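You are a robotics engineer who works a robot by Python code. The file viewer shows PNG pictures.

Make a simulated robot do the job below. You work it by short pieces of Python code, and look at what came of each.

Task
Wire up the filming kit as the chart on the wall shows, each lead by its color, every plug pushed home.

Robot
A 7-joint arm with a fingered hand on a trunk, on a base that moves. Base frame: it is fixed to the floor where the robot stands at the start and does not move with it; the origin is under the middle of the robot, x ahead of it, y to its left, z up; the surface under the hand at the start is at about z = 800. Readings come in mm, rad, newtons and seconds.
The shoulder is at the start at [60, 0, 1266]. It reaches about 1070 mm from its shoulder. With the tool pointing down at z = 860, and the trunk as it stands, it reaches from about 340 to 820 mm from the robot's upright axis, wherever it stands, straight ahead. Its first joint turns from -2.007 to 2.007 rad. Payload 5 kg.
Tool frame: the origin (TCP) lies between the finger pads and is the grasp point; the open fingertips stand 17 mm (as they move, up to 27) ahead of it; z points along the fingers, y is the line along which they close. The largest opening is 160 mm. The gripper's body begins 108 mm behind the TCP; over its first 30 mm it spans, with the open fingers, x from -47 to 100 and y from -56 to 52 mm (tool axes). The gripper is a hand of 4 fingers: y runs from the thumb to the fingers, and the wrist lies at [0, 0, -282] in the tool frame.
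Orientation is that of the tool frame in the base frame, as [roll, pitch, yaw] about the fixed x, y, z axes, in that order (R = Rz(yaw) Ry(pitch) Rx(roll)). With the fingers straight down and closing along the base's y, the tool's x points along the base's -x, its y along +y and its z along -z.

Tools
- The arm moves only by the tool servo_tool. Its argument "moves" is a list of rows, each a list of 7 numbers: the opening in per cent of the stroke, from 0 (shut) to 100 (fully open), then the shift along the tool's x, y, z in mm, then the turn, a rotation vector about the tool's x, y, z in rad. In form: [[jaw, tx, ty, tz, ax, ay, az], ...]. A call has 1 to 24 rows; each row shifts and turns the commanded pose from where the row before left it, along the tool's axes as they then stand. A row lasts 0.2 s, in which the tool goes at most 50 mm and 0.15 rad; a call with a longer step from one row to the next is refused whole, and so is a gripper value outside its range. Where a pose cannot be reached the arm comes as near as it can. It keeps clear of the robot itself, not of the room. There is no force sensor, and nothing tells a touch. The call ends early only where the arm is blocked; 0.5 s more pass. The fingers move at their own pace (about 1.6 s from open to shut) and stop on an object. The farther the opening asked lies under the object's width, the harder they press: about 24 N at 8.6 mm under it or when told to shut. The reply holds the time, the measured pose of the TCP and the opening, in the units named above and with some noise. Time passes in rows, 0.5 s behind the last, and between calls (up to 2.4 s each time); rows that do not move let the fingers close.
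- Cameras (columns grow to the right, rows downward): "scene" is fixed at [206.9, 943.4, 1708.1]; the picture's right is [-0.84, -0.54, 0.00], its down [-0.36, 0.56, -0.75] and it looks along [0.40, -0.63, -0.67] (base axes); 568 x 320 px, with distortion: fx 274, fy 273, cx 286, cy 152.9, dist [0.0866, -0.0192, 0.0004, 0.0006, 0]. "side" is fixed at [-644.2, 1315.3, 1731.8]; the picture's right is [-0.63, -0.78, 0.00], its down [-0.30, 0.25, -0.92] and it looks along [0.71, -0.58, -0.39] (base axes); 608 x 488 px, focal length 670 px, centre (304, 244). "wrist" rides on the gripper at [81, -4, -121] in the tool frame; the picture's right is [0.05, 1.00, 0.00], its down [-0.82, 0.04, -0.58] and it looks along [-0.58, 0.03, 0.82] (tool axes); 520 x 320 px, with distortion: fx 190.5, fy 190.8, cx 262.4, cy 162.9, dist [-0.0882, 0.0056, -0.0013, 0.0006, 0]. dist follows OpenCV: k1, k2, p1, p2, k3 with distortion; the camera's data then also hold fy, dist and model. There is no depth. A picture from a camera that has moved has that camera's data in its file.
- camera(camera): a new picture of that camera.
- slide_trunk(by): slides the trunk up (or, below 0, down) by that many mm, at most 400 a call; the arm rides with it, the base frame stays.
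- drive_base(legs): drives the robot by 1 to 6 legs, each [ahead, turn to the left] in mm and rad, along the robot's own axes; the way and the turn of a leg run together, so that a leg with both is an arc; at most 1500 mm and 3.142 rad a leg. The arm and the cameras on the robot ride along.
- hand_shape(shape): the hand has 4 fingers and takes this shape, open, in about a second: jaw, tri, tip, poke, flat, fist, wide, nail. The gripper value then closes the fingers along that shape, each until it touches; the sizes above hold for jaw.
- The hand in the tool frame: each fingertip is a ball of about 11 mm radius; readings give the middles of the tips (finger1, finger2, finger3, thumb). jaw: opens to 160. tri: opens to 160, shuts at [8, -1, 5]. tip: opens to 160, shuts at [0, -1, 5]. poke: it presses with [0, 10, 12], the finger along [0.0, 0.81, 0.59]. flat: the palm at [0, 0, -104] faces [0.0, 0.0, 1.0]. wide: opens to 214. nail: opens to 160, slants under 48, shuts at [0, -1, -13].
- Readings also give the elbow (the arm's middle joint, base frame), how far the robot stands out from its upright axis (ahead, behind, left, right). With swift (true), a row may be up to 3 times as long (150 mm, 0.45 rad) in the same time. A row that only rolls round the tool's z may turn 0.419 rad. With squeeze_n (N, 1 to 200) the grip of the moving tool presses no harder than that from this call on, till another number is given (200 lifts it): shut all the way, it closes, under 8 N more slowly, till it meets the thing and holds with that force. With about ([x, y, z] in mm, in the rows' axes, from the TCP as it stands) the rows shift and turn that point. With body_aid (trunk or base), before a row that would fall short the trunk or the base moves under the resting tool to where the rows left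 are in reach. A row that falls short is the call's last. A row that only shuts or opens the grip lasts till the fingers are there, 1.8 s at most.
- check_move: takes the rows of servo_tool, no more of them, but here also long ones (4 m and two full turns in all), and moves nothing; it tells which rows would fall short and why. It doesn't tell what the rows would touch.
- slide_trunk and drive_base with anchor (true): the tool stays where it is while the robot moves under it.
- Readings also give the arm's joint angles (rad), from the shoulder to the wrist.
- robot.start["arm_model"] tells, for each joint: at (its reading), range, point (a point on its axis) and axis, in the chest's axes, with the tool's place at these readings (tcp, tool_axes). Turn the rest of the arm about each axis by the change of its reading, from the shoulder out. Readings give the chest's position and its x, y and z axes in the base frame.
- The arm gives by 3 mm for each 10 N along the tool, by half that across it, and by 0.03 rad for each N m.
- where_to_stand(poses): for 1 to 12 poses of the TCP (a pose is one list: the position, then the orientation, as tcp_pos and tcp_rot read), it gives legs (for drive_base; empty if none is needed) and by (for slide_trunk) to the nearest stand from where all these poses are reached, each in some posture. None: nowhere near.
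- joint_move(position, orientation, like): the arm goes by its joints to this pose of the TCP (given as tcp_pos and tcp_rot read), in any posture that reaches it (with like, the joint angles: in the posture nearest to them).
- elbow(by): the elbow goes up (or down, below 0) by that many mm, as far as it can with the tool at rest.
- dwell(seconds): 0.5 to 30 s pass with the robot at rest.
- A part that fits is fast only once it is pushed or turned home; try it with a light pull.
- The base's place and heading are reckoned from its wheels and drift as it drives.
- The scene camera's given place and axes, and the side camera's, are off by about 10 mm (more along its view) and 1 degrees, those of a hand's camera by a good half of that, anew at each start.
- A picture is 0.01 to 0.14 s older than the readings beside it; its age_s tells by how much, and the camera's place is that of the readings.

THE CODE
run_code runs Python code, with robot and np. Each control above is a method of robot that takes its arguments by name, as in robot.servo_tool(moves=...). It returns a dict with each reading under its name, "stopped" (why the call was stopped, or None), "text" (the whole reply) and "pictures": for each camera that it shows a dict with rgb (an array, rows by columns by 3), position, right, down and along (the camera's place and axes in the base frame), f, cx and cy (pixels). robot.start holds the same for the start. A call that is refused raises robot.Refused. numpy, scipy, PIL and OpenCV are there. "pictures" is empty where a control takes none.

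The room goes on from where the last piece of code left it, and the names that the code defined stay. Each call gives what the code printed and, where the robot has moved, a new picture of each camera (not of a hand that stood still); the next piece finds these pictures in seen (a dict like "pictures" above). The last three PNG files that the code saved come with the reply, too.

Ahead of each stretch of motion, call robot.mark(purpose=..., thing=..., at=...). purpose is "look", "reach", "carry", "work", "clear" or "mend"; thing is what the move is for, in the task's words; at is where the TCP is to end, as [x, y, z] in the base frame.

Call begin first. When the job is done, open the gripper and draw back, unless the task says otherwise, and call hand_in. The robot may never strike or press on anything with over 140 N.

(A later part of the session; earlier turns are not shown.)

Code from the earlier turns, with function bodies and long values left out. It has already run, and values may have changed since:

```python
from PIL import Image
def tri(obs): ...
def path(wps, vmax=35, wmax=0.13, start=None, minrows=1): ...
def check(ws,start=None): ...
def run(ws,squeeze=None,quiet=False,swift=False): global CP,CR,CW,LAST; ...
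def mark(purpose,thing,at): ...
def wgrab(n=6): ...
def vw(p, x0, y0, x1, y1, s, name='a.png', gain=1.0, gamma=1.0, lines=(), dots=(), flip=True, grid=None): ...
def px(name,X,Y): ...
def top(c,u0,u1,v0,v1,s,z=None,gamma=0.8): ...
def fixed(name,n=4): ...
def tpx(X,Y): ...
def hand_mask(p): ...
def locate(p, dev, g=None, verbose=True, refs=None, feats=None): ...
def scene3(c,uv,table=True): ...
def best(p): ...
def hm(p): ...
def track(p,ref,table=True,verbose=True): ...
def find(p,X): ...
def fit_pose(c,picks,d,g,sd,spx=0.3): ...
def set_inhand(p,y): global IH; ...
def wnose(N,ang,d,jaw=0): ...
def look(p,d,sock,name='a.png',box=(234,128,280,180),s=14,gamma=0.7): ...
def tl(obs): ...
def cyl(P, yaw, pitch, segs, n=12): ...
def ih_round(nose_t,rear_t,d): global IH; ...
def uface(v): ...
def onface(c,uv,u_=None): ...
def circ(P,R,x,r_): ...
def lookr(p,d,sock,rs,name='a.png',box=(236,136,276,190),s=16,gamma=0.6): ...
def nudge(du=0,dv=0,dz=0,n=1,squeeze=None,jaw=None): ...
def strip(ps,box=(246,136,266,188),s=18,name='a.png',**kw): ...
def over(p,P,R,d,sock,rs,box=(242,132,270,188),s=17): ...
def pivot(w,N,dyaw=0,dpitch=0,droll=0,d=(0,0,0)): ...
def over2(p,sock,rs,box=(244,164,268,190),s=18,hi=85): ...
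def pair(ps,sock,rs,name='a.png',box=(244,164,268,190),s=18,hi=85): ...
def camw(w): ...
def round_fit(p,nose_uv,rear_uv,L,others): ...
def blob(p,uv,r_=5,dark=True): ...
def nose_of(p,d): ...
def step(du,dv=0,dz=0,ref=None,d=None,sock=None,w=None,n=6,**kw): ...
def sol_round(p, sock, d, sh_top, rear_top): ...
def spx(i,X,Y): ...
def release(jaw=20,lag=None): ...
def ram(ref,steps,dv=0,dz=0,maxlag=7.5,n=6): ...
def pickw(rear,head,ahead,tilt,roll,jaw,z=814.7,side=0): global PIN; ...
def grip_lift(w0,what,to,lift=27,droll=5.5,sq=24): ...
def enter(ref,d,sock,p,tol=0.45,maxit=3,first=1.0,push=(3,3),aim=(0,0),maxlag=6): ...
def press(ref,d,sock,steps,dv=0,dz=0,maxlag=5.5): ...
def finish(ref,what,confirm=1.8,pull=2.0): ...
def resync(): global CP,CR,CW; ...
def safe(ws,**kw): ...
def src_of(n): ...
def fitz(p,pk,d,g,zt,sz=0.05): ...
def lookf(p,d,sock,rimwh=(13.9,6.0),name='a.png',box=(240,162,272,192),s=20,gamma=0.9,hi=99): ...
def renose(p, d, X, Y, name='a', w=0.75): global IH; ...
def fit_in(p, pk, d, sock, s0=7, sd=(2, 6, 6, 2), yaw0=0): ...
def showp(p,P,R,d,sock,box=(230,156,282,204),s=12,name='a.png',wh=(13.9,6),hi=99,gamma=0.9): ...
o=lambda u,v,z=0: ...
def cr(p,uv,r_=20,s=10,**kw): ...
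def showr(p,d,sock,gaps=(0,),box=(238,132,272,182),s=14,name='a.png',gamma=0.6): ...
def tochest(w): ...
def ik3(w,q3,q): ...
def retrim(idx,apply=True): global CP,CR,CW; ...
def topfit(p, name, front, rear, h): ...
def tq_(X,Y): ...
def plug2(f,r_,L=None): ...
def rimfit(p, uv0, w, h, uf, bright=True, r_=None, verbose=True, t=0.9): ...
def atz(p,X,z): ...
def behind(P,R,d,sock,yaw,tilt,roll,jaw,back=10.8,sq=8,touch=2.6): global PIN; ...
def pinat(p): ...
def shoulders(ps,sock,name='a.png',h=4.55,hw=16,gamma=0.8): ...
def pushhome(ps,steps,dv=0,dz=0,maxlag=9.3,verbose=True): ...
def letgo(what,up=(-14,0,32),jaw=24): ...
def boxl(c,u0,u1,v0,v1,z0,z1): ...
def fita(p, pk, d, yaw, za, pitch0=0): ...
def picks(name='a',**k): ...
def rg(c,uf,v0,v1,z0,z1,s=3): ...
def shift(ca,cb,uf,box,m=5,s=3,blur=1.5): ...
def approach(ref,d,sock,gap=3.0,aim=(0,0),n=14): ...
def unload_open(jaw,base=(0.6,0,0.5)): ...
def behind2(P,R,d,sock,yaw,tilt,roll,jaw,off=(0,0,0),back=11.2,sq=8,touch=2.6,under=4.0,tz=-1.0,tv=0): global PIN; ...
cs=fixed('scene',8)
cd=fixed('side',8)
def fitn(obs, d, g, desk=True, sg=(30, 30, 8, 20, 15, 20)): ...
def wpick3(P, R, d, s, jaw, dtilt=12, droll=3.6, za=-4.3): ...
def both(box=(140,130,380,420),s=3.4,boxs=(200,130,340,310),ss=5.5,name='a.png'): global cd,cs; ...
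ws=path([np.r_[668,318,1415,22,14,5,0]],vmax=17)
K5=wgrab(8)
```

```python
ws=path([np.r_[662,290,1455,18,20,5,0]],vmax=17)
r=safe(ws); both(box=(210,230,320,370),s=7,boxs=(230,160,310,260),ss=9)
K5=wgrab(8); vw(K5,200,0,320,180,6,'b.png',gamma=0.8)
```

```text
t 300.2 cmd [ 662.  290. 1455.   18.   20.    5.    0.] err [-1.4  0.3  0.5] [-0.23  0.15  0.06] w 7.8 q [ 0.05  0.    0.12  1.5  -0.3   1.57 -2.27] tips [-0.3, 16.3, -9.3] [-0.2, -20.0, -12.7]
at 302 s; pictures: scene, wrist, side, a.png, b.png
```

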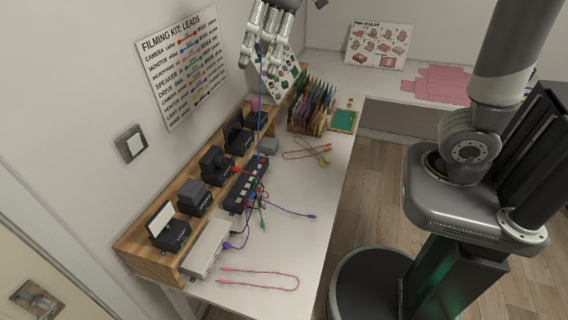

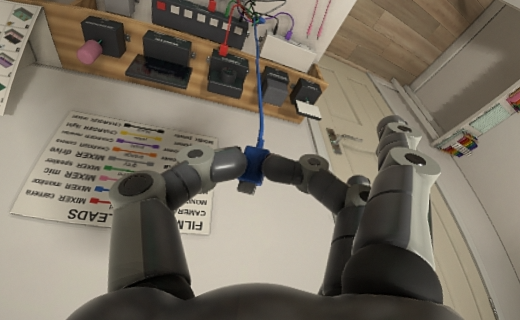

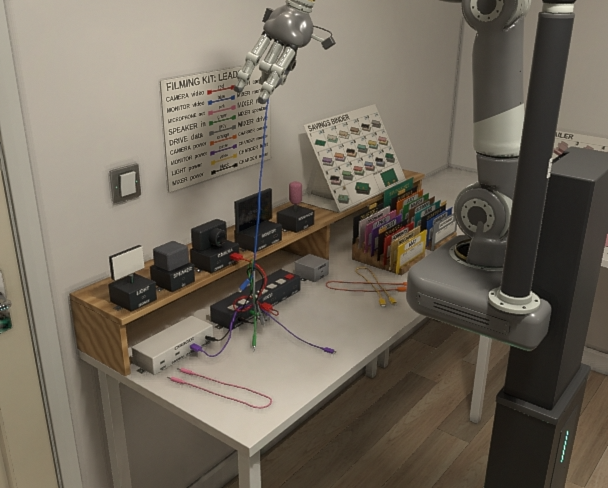

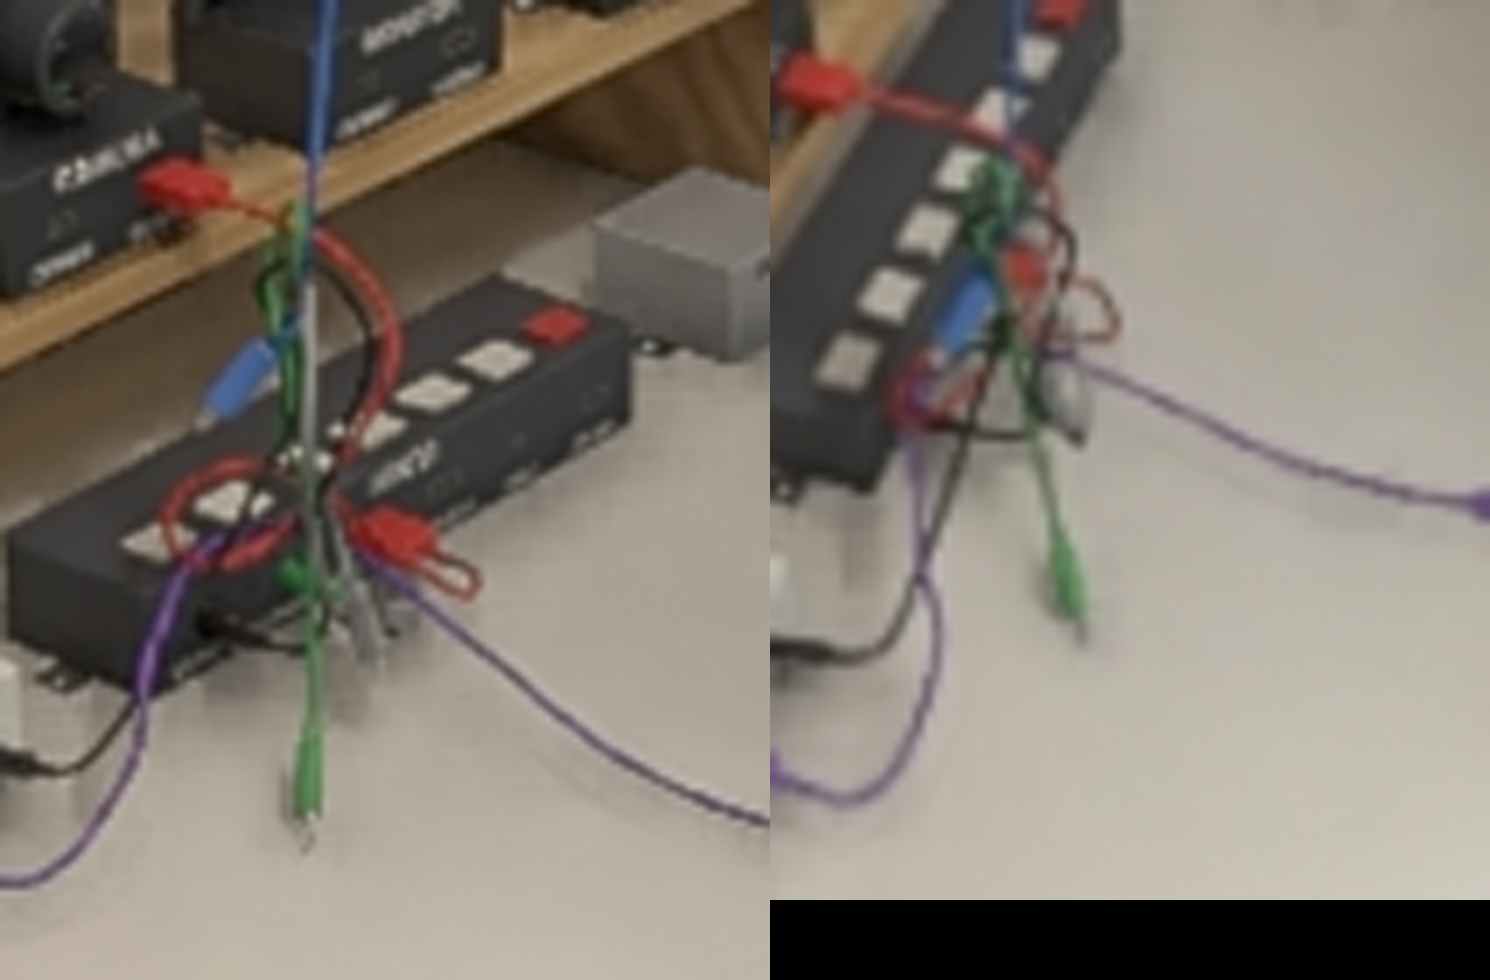

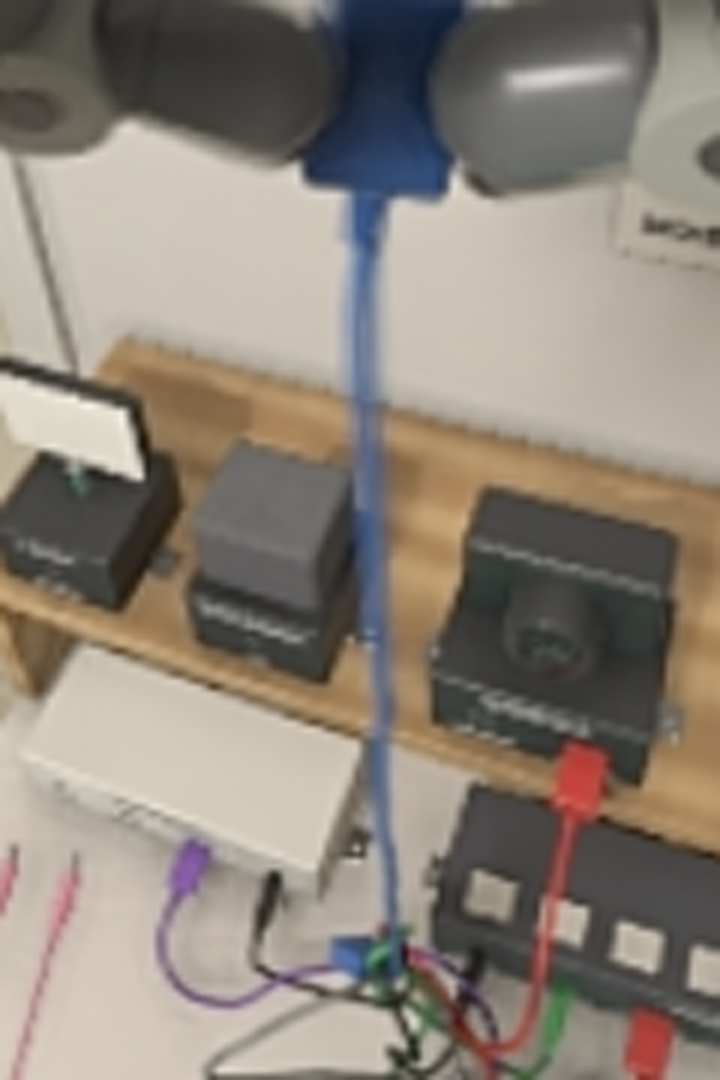

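```python
cd0=cd; cs0=cs
mark('mend','blue lead caught in the heap',[664,300,1395])
ws=path([np.r_[664,300,1395,18,20,5,0]],vmax=30)
r=run(ws); cd=fixed('side',12); cs=fixed('scene',12); K6=wgrab(12)
Image.fromarray(np.hstack([vw(cd0,228,250,288,350,12,None,flip=False,gamma=0.7),vw(cd,228,250,288,350,12,None,flip=False,gamma=0.7)])).save('a.png')
Image.fromarray(np.hstack([vw(cs0,236,168,286,236,14,None,flip=False,gamma=0.7),vw(cs,236,168,286,236,14,None,flip=False,gamma=0.7)])).save('c.png')
vw(K6,200,0,320,200,6,'b.png',gamma=0.8)
```

```text
t 303.3 cmd [ 664.  300. 1395.   18.   20.    5.    0.] err [-0.4  0.9 -0.6] [-0.27 -0.28 -0.11] w 7.8 q [ 0.04 -0.01  0.12  1.66 -0.22  1.37 -2.2 ] tips [0.7, 12.6, -14.2] [-0.4, -21.2, -10.4]
at 305 s; pictures: scene, wrist, side, a.png, c.png, b.png
```

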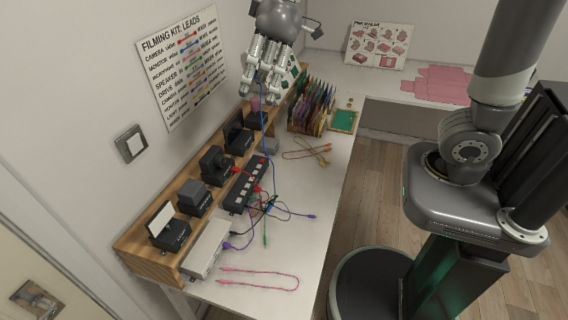

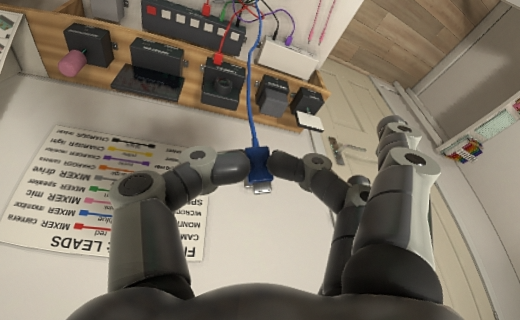

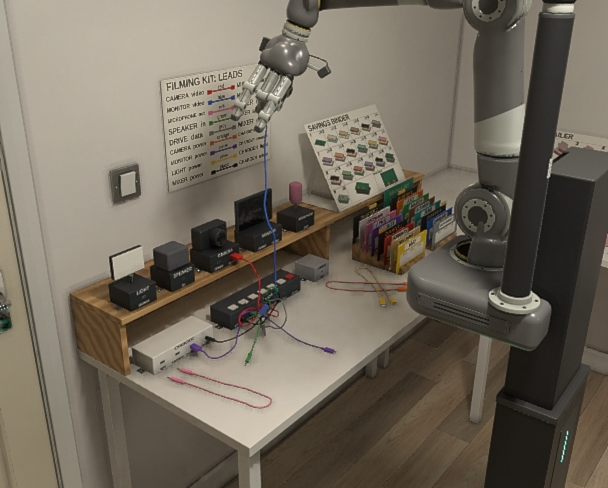

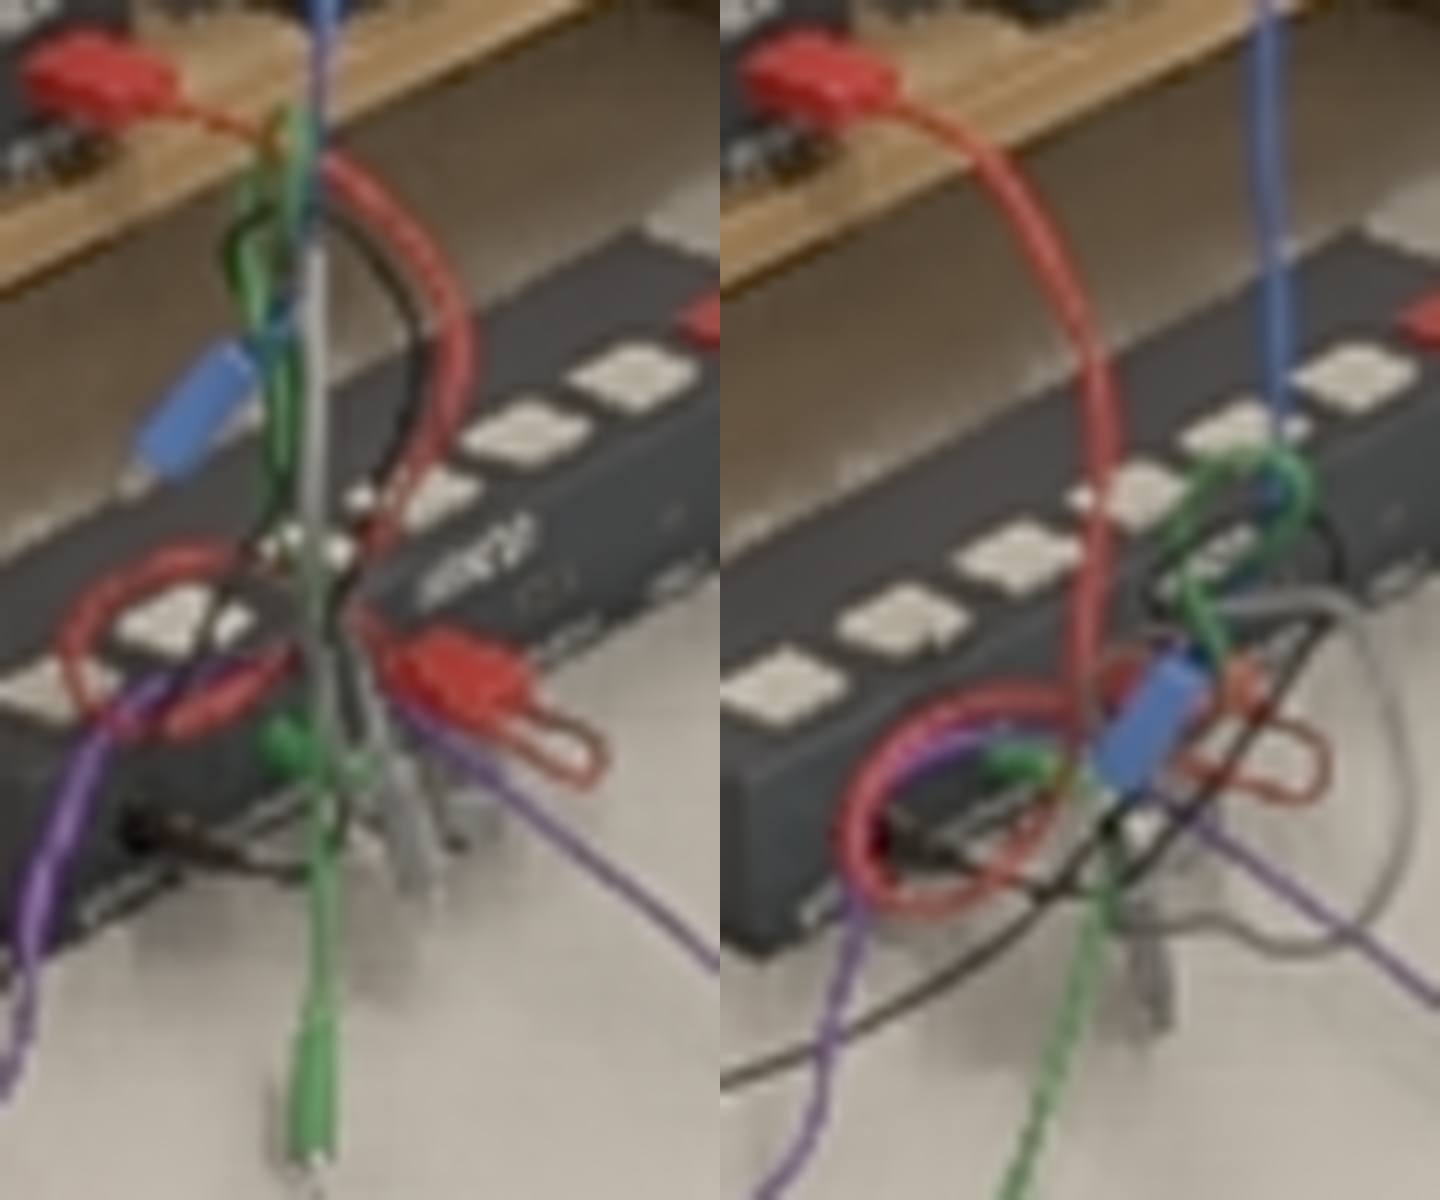

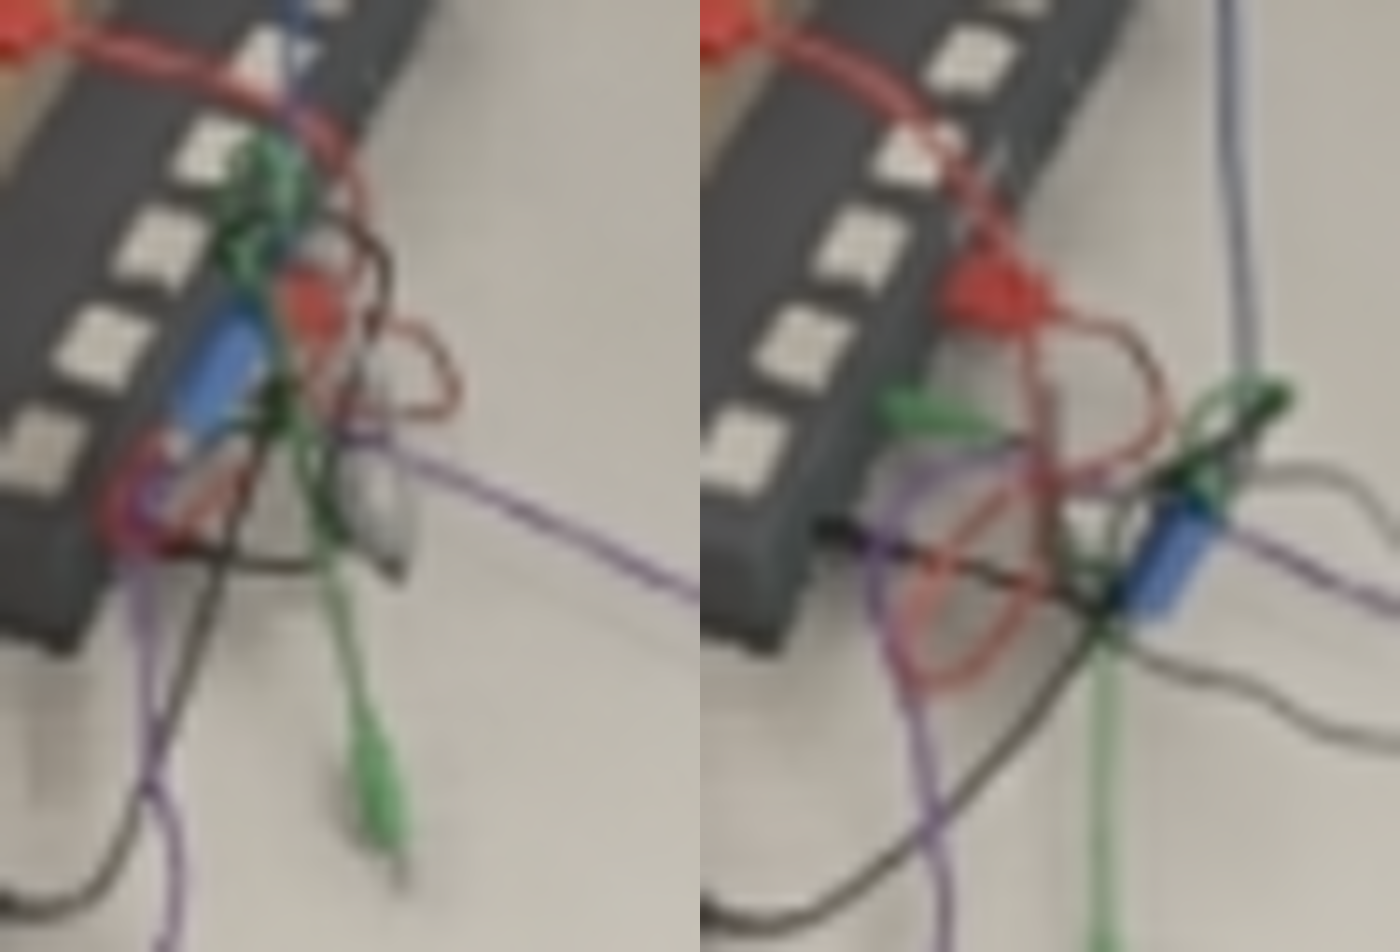

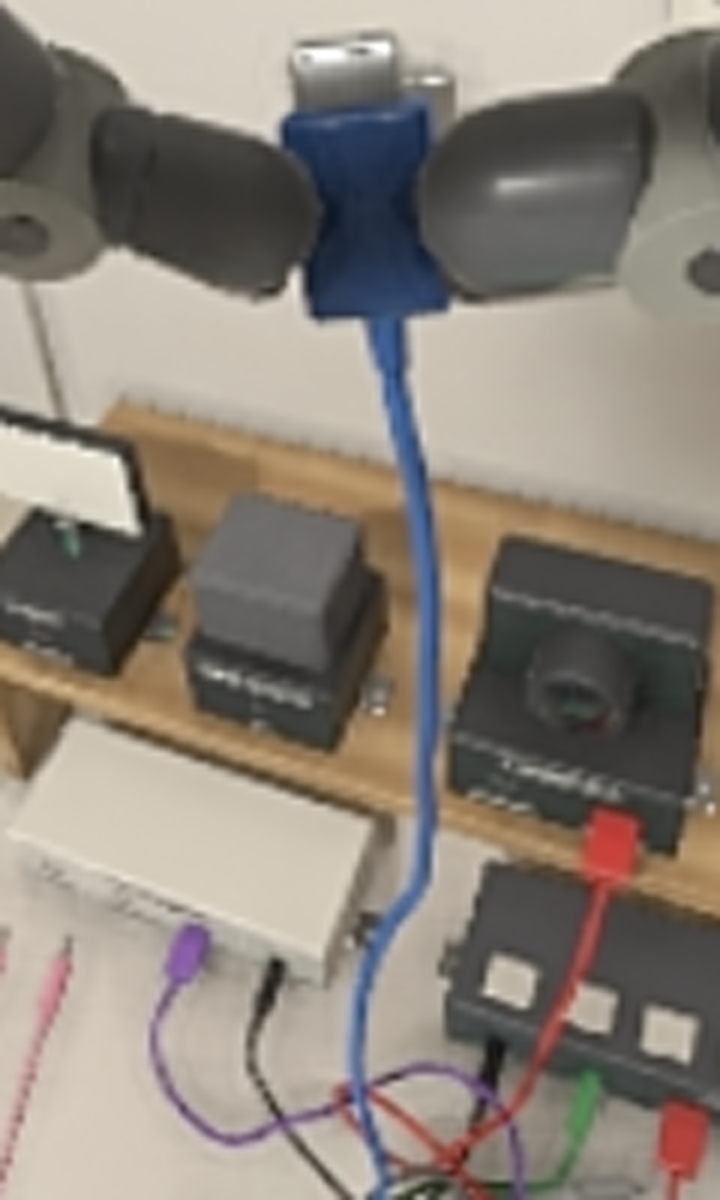

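```python
print(check(path([np.r_[680,310,1600,15,30,5,0]],vmax=25)))
mark('mend','blue lead caught in the heap',[680,315,1505])
ws=path([np.r_[680,315,1505,16,30,5,0]],vmax=25)
r=safe(ws)
def quick(box=(228,215,298,350),s=8,boxs=(230,140,300,240),ss=10,name='a.png'):
    global cs,cd
    cd=fixed('side',1); cs=fixed('scene',1)
    a=vw(cd,*box,s,None,flip=False,gamma=0.75); b=vw(cs,*boxs,ss,None,flip=False,gamma=0.75)
    h=max(a.shape[0],b.shape[0]); pad=lambda x: np.pad(x,((0,h-x.shape[0]),(0,0),(0,0)))
    Image.fromarray(np.hstack([pad(a),pad(b)])).save(name)
quick()
```

```text
every row is in reach
fingertips at the last pose, as now bent (base frame): [[521.0, 534.0, 1592.0], [579.0, 469.0, 1610.0], [571.0, 552.0, 1619.0], [593.0, 435.0, 1612.0]]
t 306.7 cmd [ 680.  315. 1505.   16.   30.    5.    0.] err [0.3 0.7 1.6] [ 0.11 -0.07  0.09] w 0.0 q [ 0.03 -0.05  0.13  1.48 -0.23  1.43 -2.14] tips [0.1, 5.9, -14.0] [-0.3, -14.9, -15.0]
at 307 s; pictures: scene, wrist, side, a.png
```

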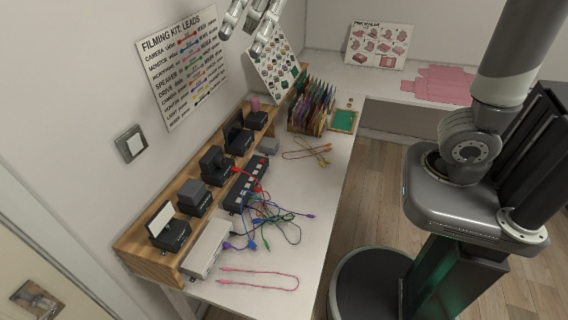

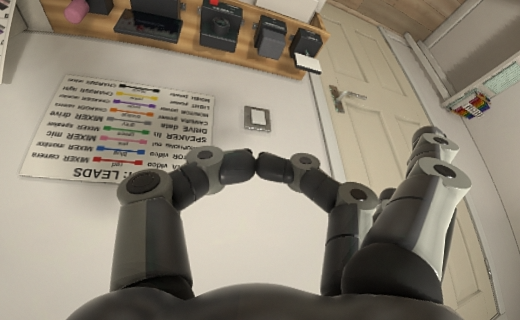

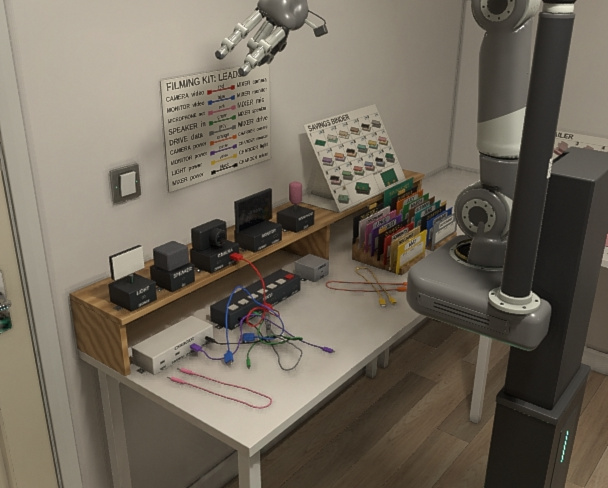

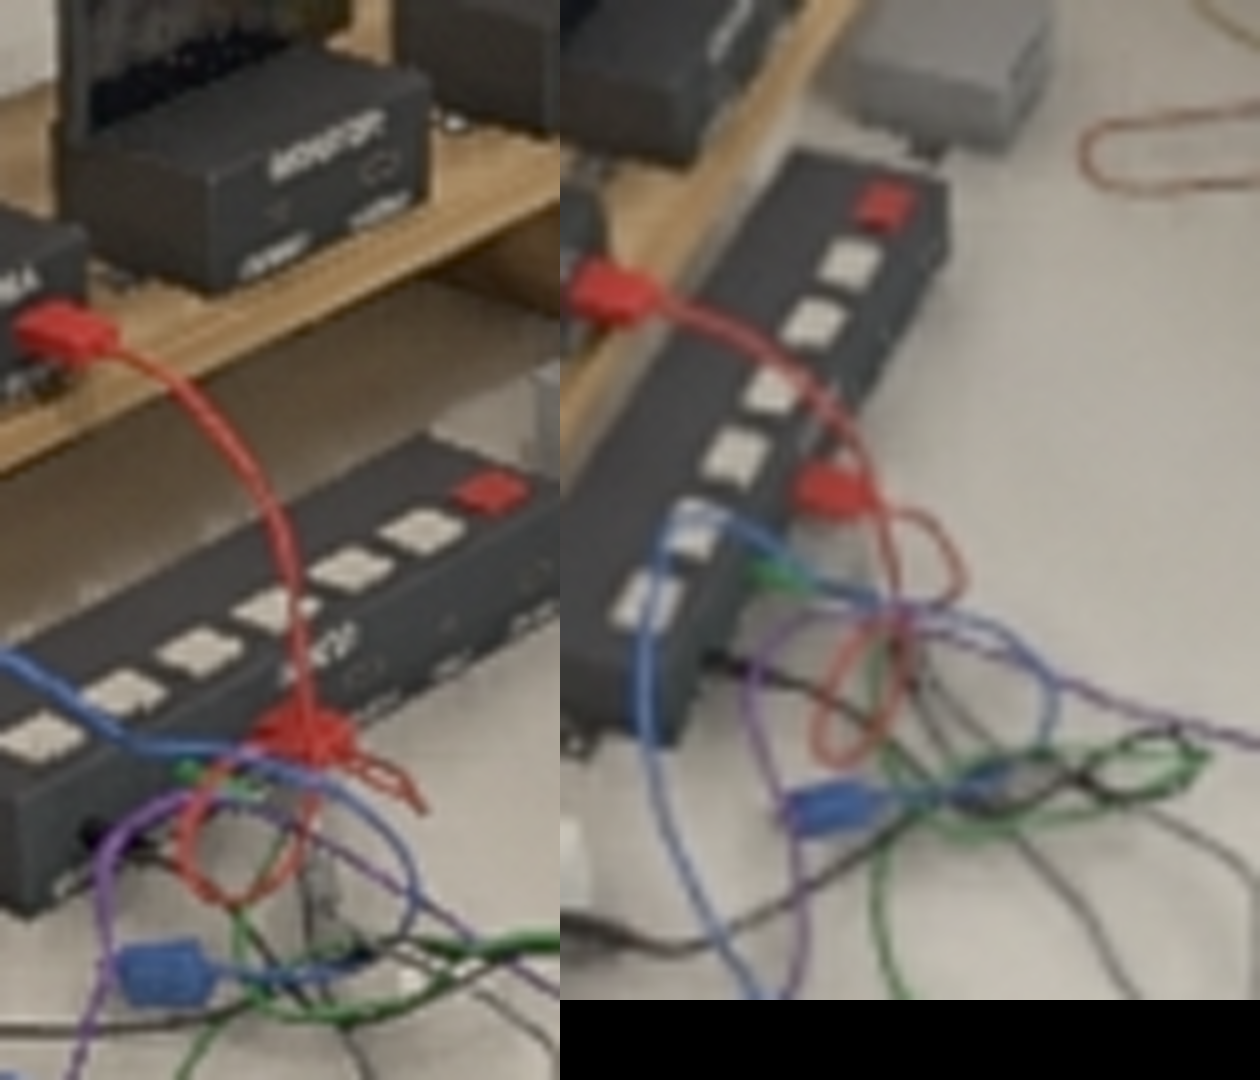

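```python
cs=fixed('scene',12); cd=fixed('side',12)
Image.fromarray(top(cs,420,800,60,640,2.2)).save('a.png')
vw(cd,180,270,350,400,8,'b.png',flip=False,gamma=0.8)
vw(cs,215,175,325,270,12,'c.png',flip=False,gamma=0.8)
```

```text
at 308 s; pictures: a.png, b.png, c.png
```

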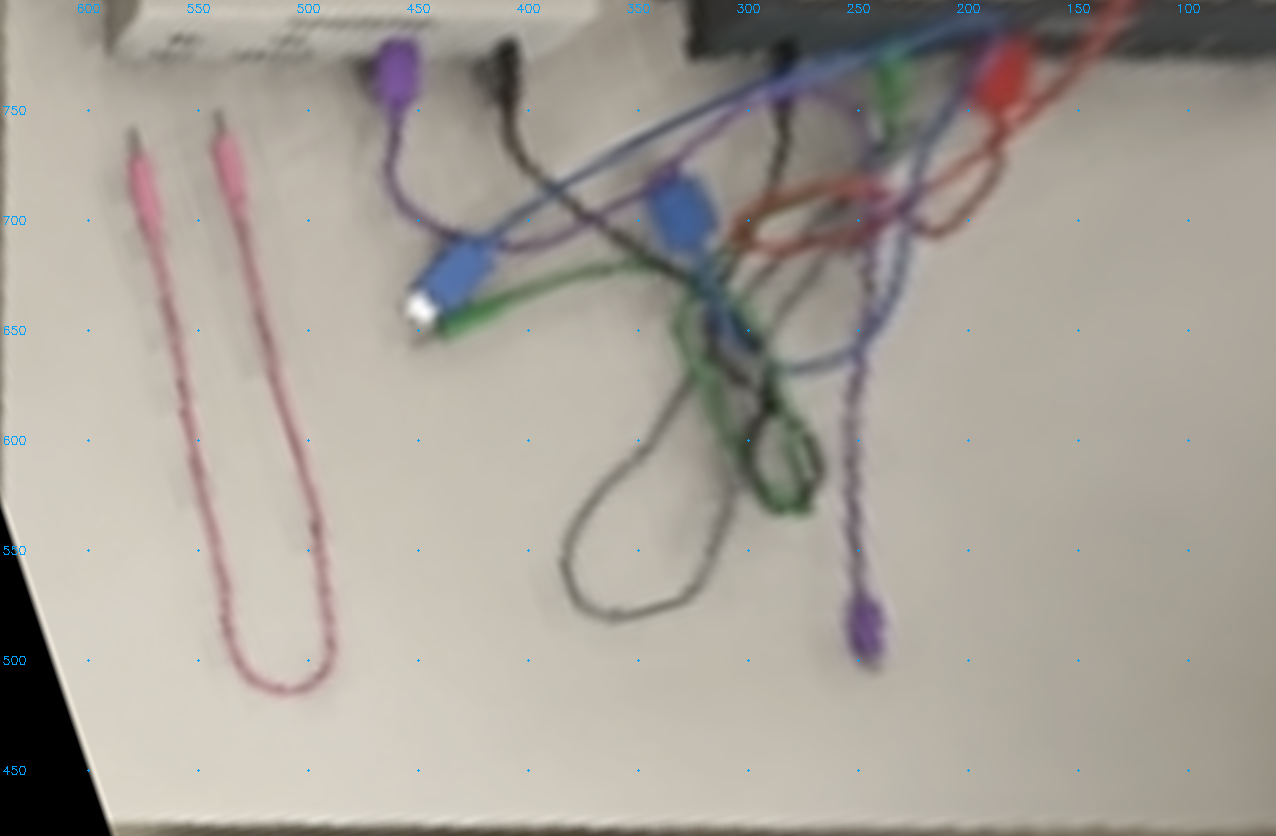

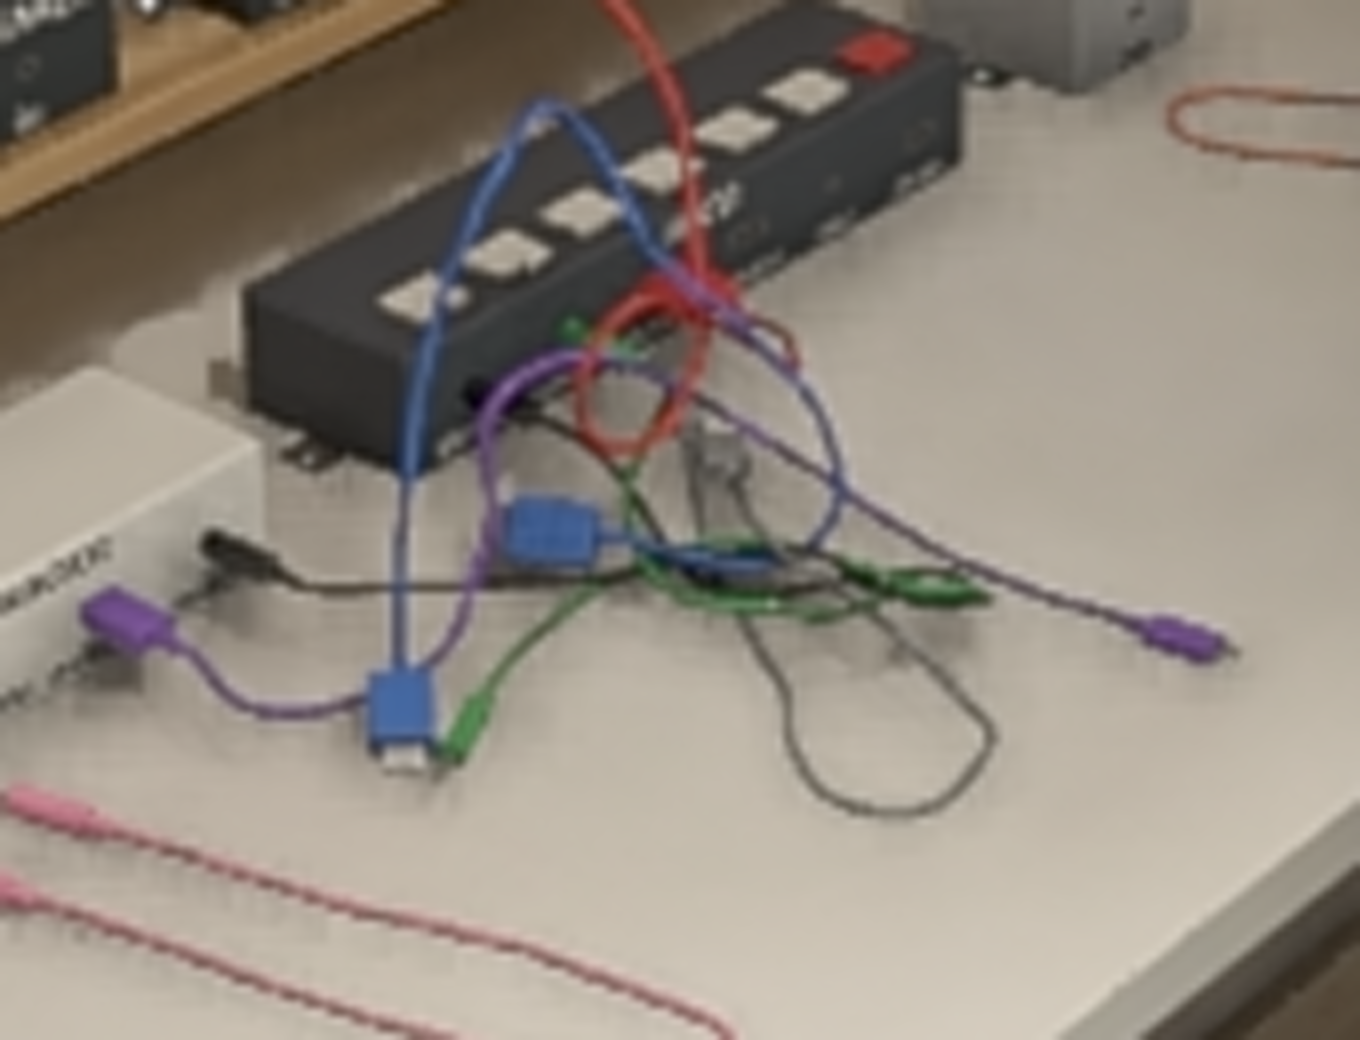

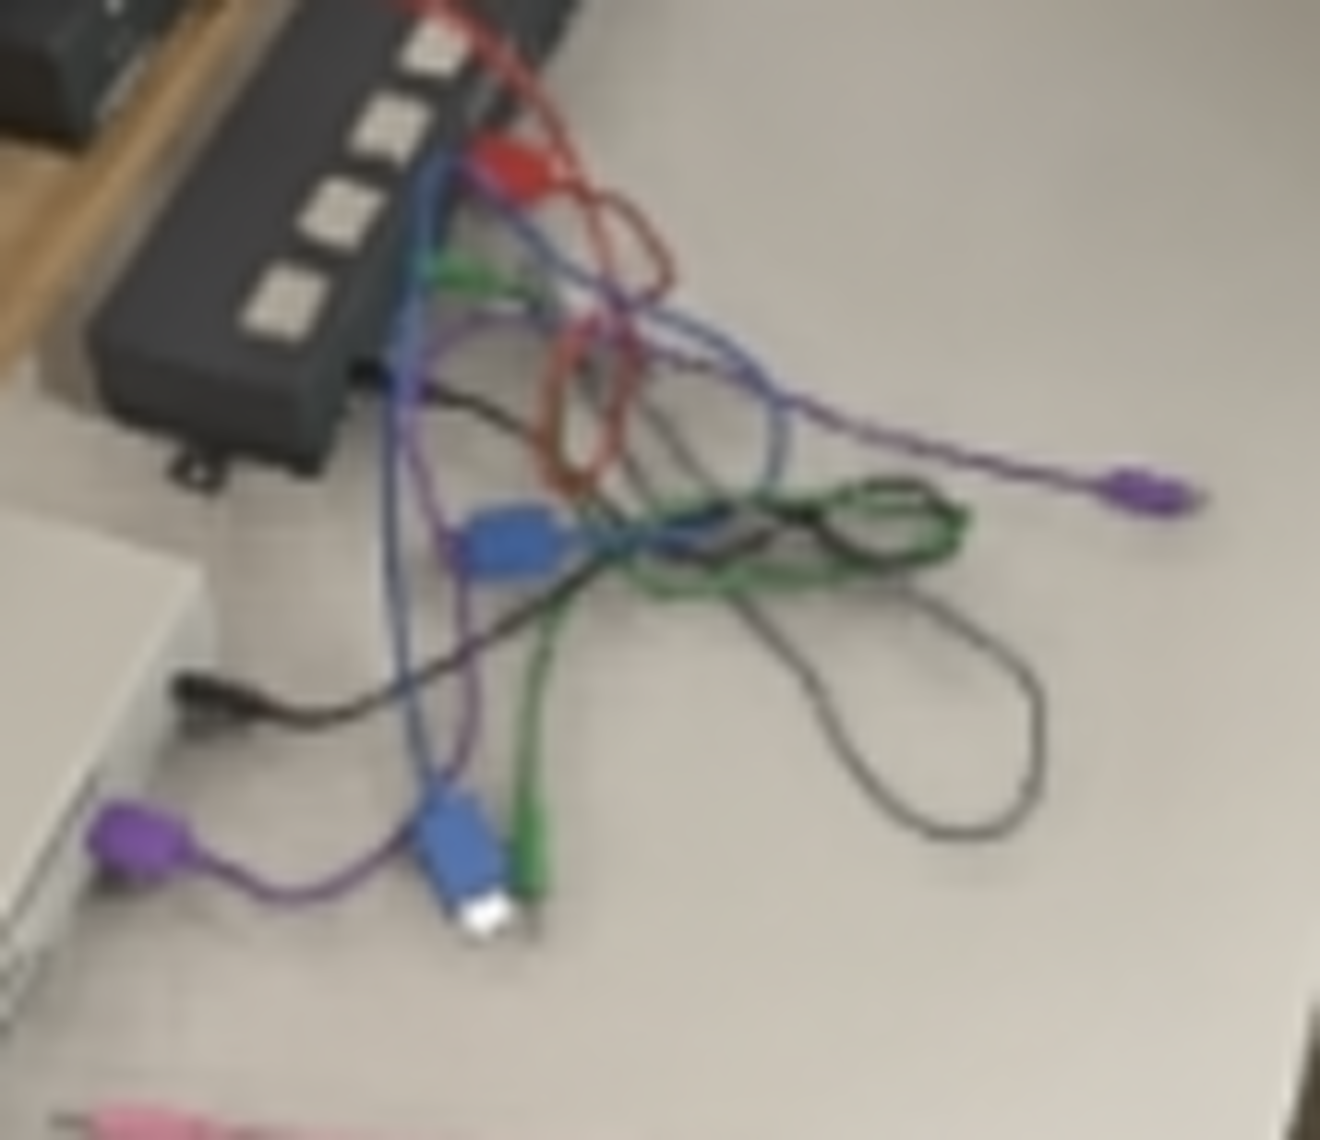

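```python
for nm,a,b in [('apex',(545,103),(445,160)),('p1',(403,710),(460,850)),('p1nose',(405,768),(488,925)),('p2',(550,532),(512,542)),('p2rear',(600,535),(565,537)),('gU',(990,597),(968,520)),('bend',(838,500),(783,440)),('red',(625,455),(570,495)),('gnose',(438,775),(535,935)),('purple',(500,395),(415,385))]:
    X,e=tri([(cd,px('b',*a)),(cs,px('c',*b))]); print(nm,X.round(),e)
```

```text
apex [727. 304. 952.] [array([ 0.8, -0.4]), array([-0.5,  0.4])]
p1 [673. 436. 811.] [array([-0.1,  0. ]), array([ 0.1, -0. ])]
p1nose [658. 451. 804.] [array([-0.1,  0. ]), array([ 0.1, -0. ])]
p2 [699. 339. 819.] [array([ 0.3, -0.1]), array([-0.2,  0.1])]
p2rear [683. 333. 821.] [array([ 0.2, -0.1]), array([-0.1,  0.1])]
gU [563. 285. 821.] [array([-0.3,  0.1]), array([ 0.2, -0.2])]
bend [626. 282. 831.] [array([-0.2,  0.1]), array([ 0.1, -0.1])]
red [675. 334. 853.] [array([-1.3,  0.5]), array([ 0.7, -0.6])]
gnose [643. 452. 809.] [array([-0., -0.]), array([-0.,  0.])]
purple [746. 308. 840.] [array([ 0.9, -0.4]), array([-0.5,  0.4])]
at 308 s; pictures: none, as the robot has not moved
```

```python
mark('mend','blue lead caught in the heap',[615,335,915])
ws=path([np.r_[630,330,1100,6,2,4,18],np.r_[612,335,912,5,-6,4,18]],vmax=45)
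r=safe(ws,squeeze=200); K7=wgrab(30); best(K7)
vw(K7,150,0,380,170,6,'a.png',gamma=0.8)
```

```text
t 311.1 cmd [612. 335. 912.   5.  -6.   4.  18.] err [-0.2 -0.2 -0.6] [-0.11 -0.44  0.13] w 27.7 q [-0.09  0.75  0.13  1.92 -0.19  0.65 -1.6 ] tips [-0.5, 24.7, -12.0] [-0.5, -26.7, -14.0]
at 311 s; pictures: scene, wrist, side, a.png
```

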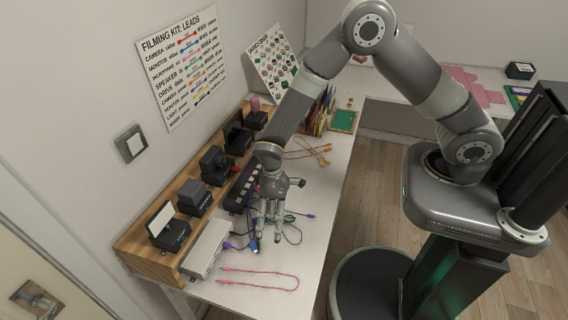

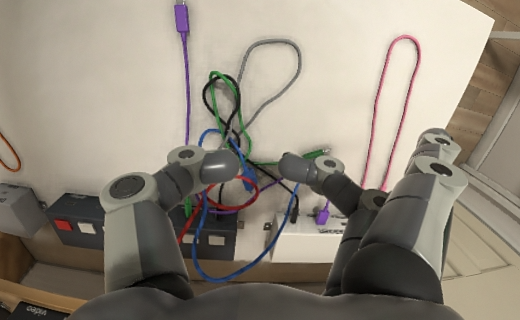

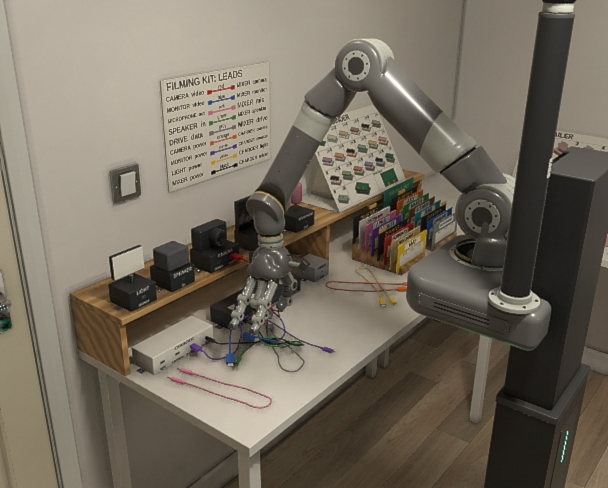

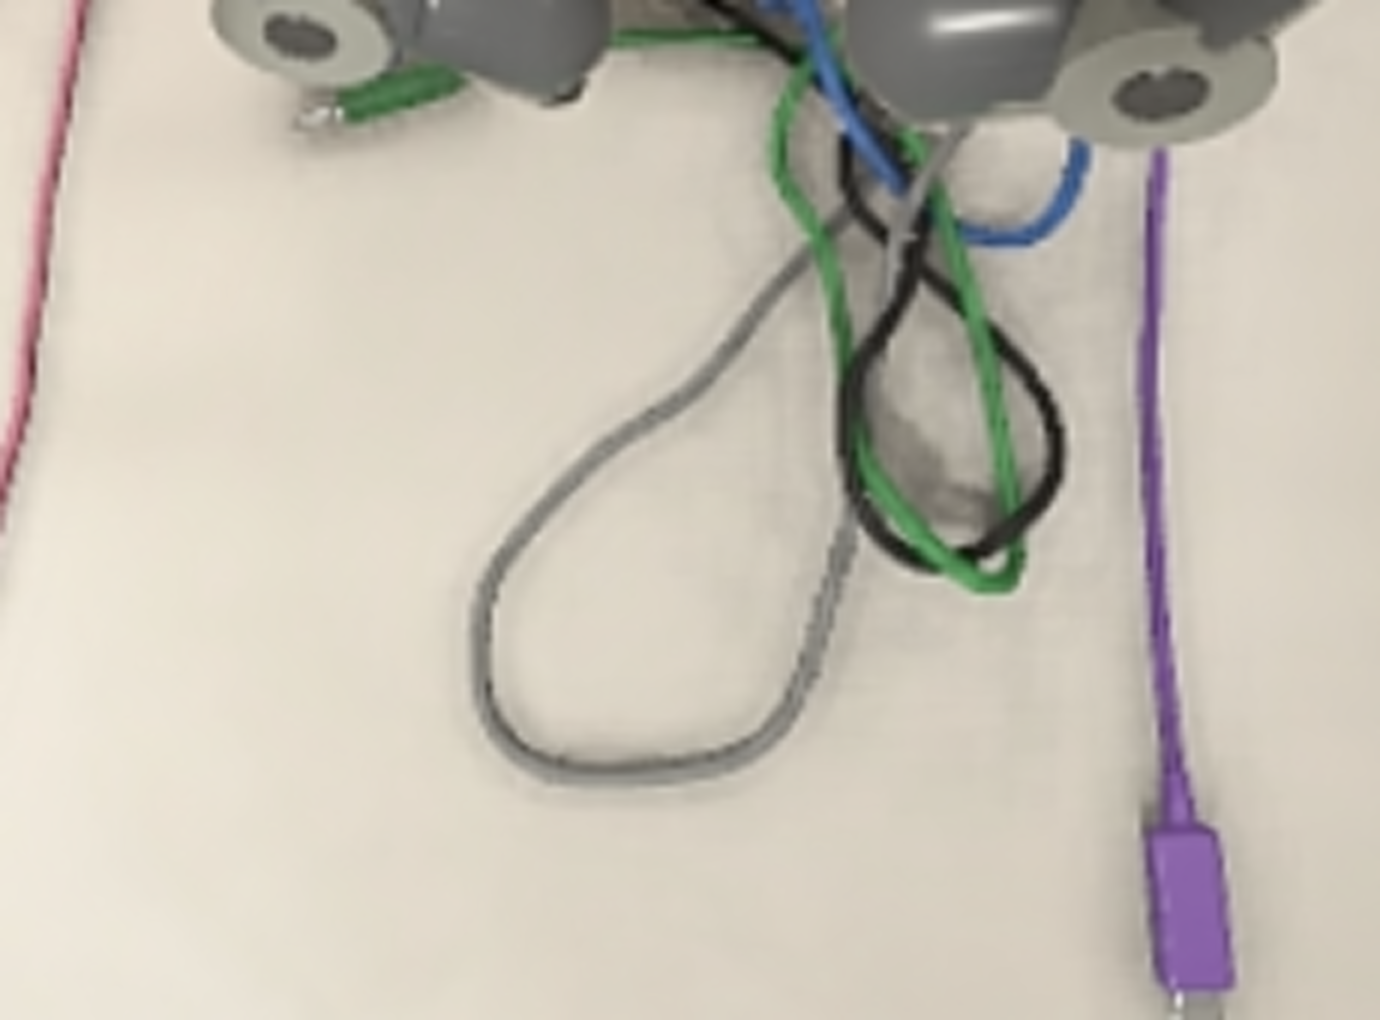

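```python
vw(K7,190,60,290,225,8,'a.png',gamma=0.7)
vw(K7,210,110,270,180,18,'b.png',gamma=0.6)
```

```text
at 311 s; pictures: a.png, b.png
```

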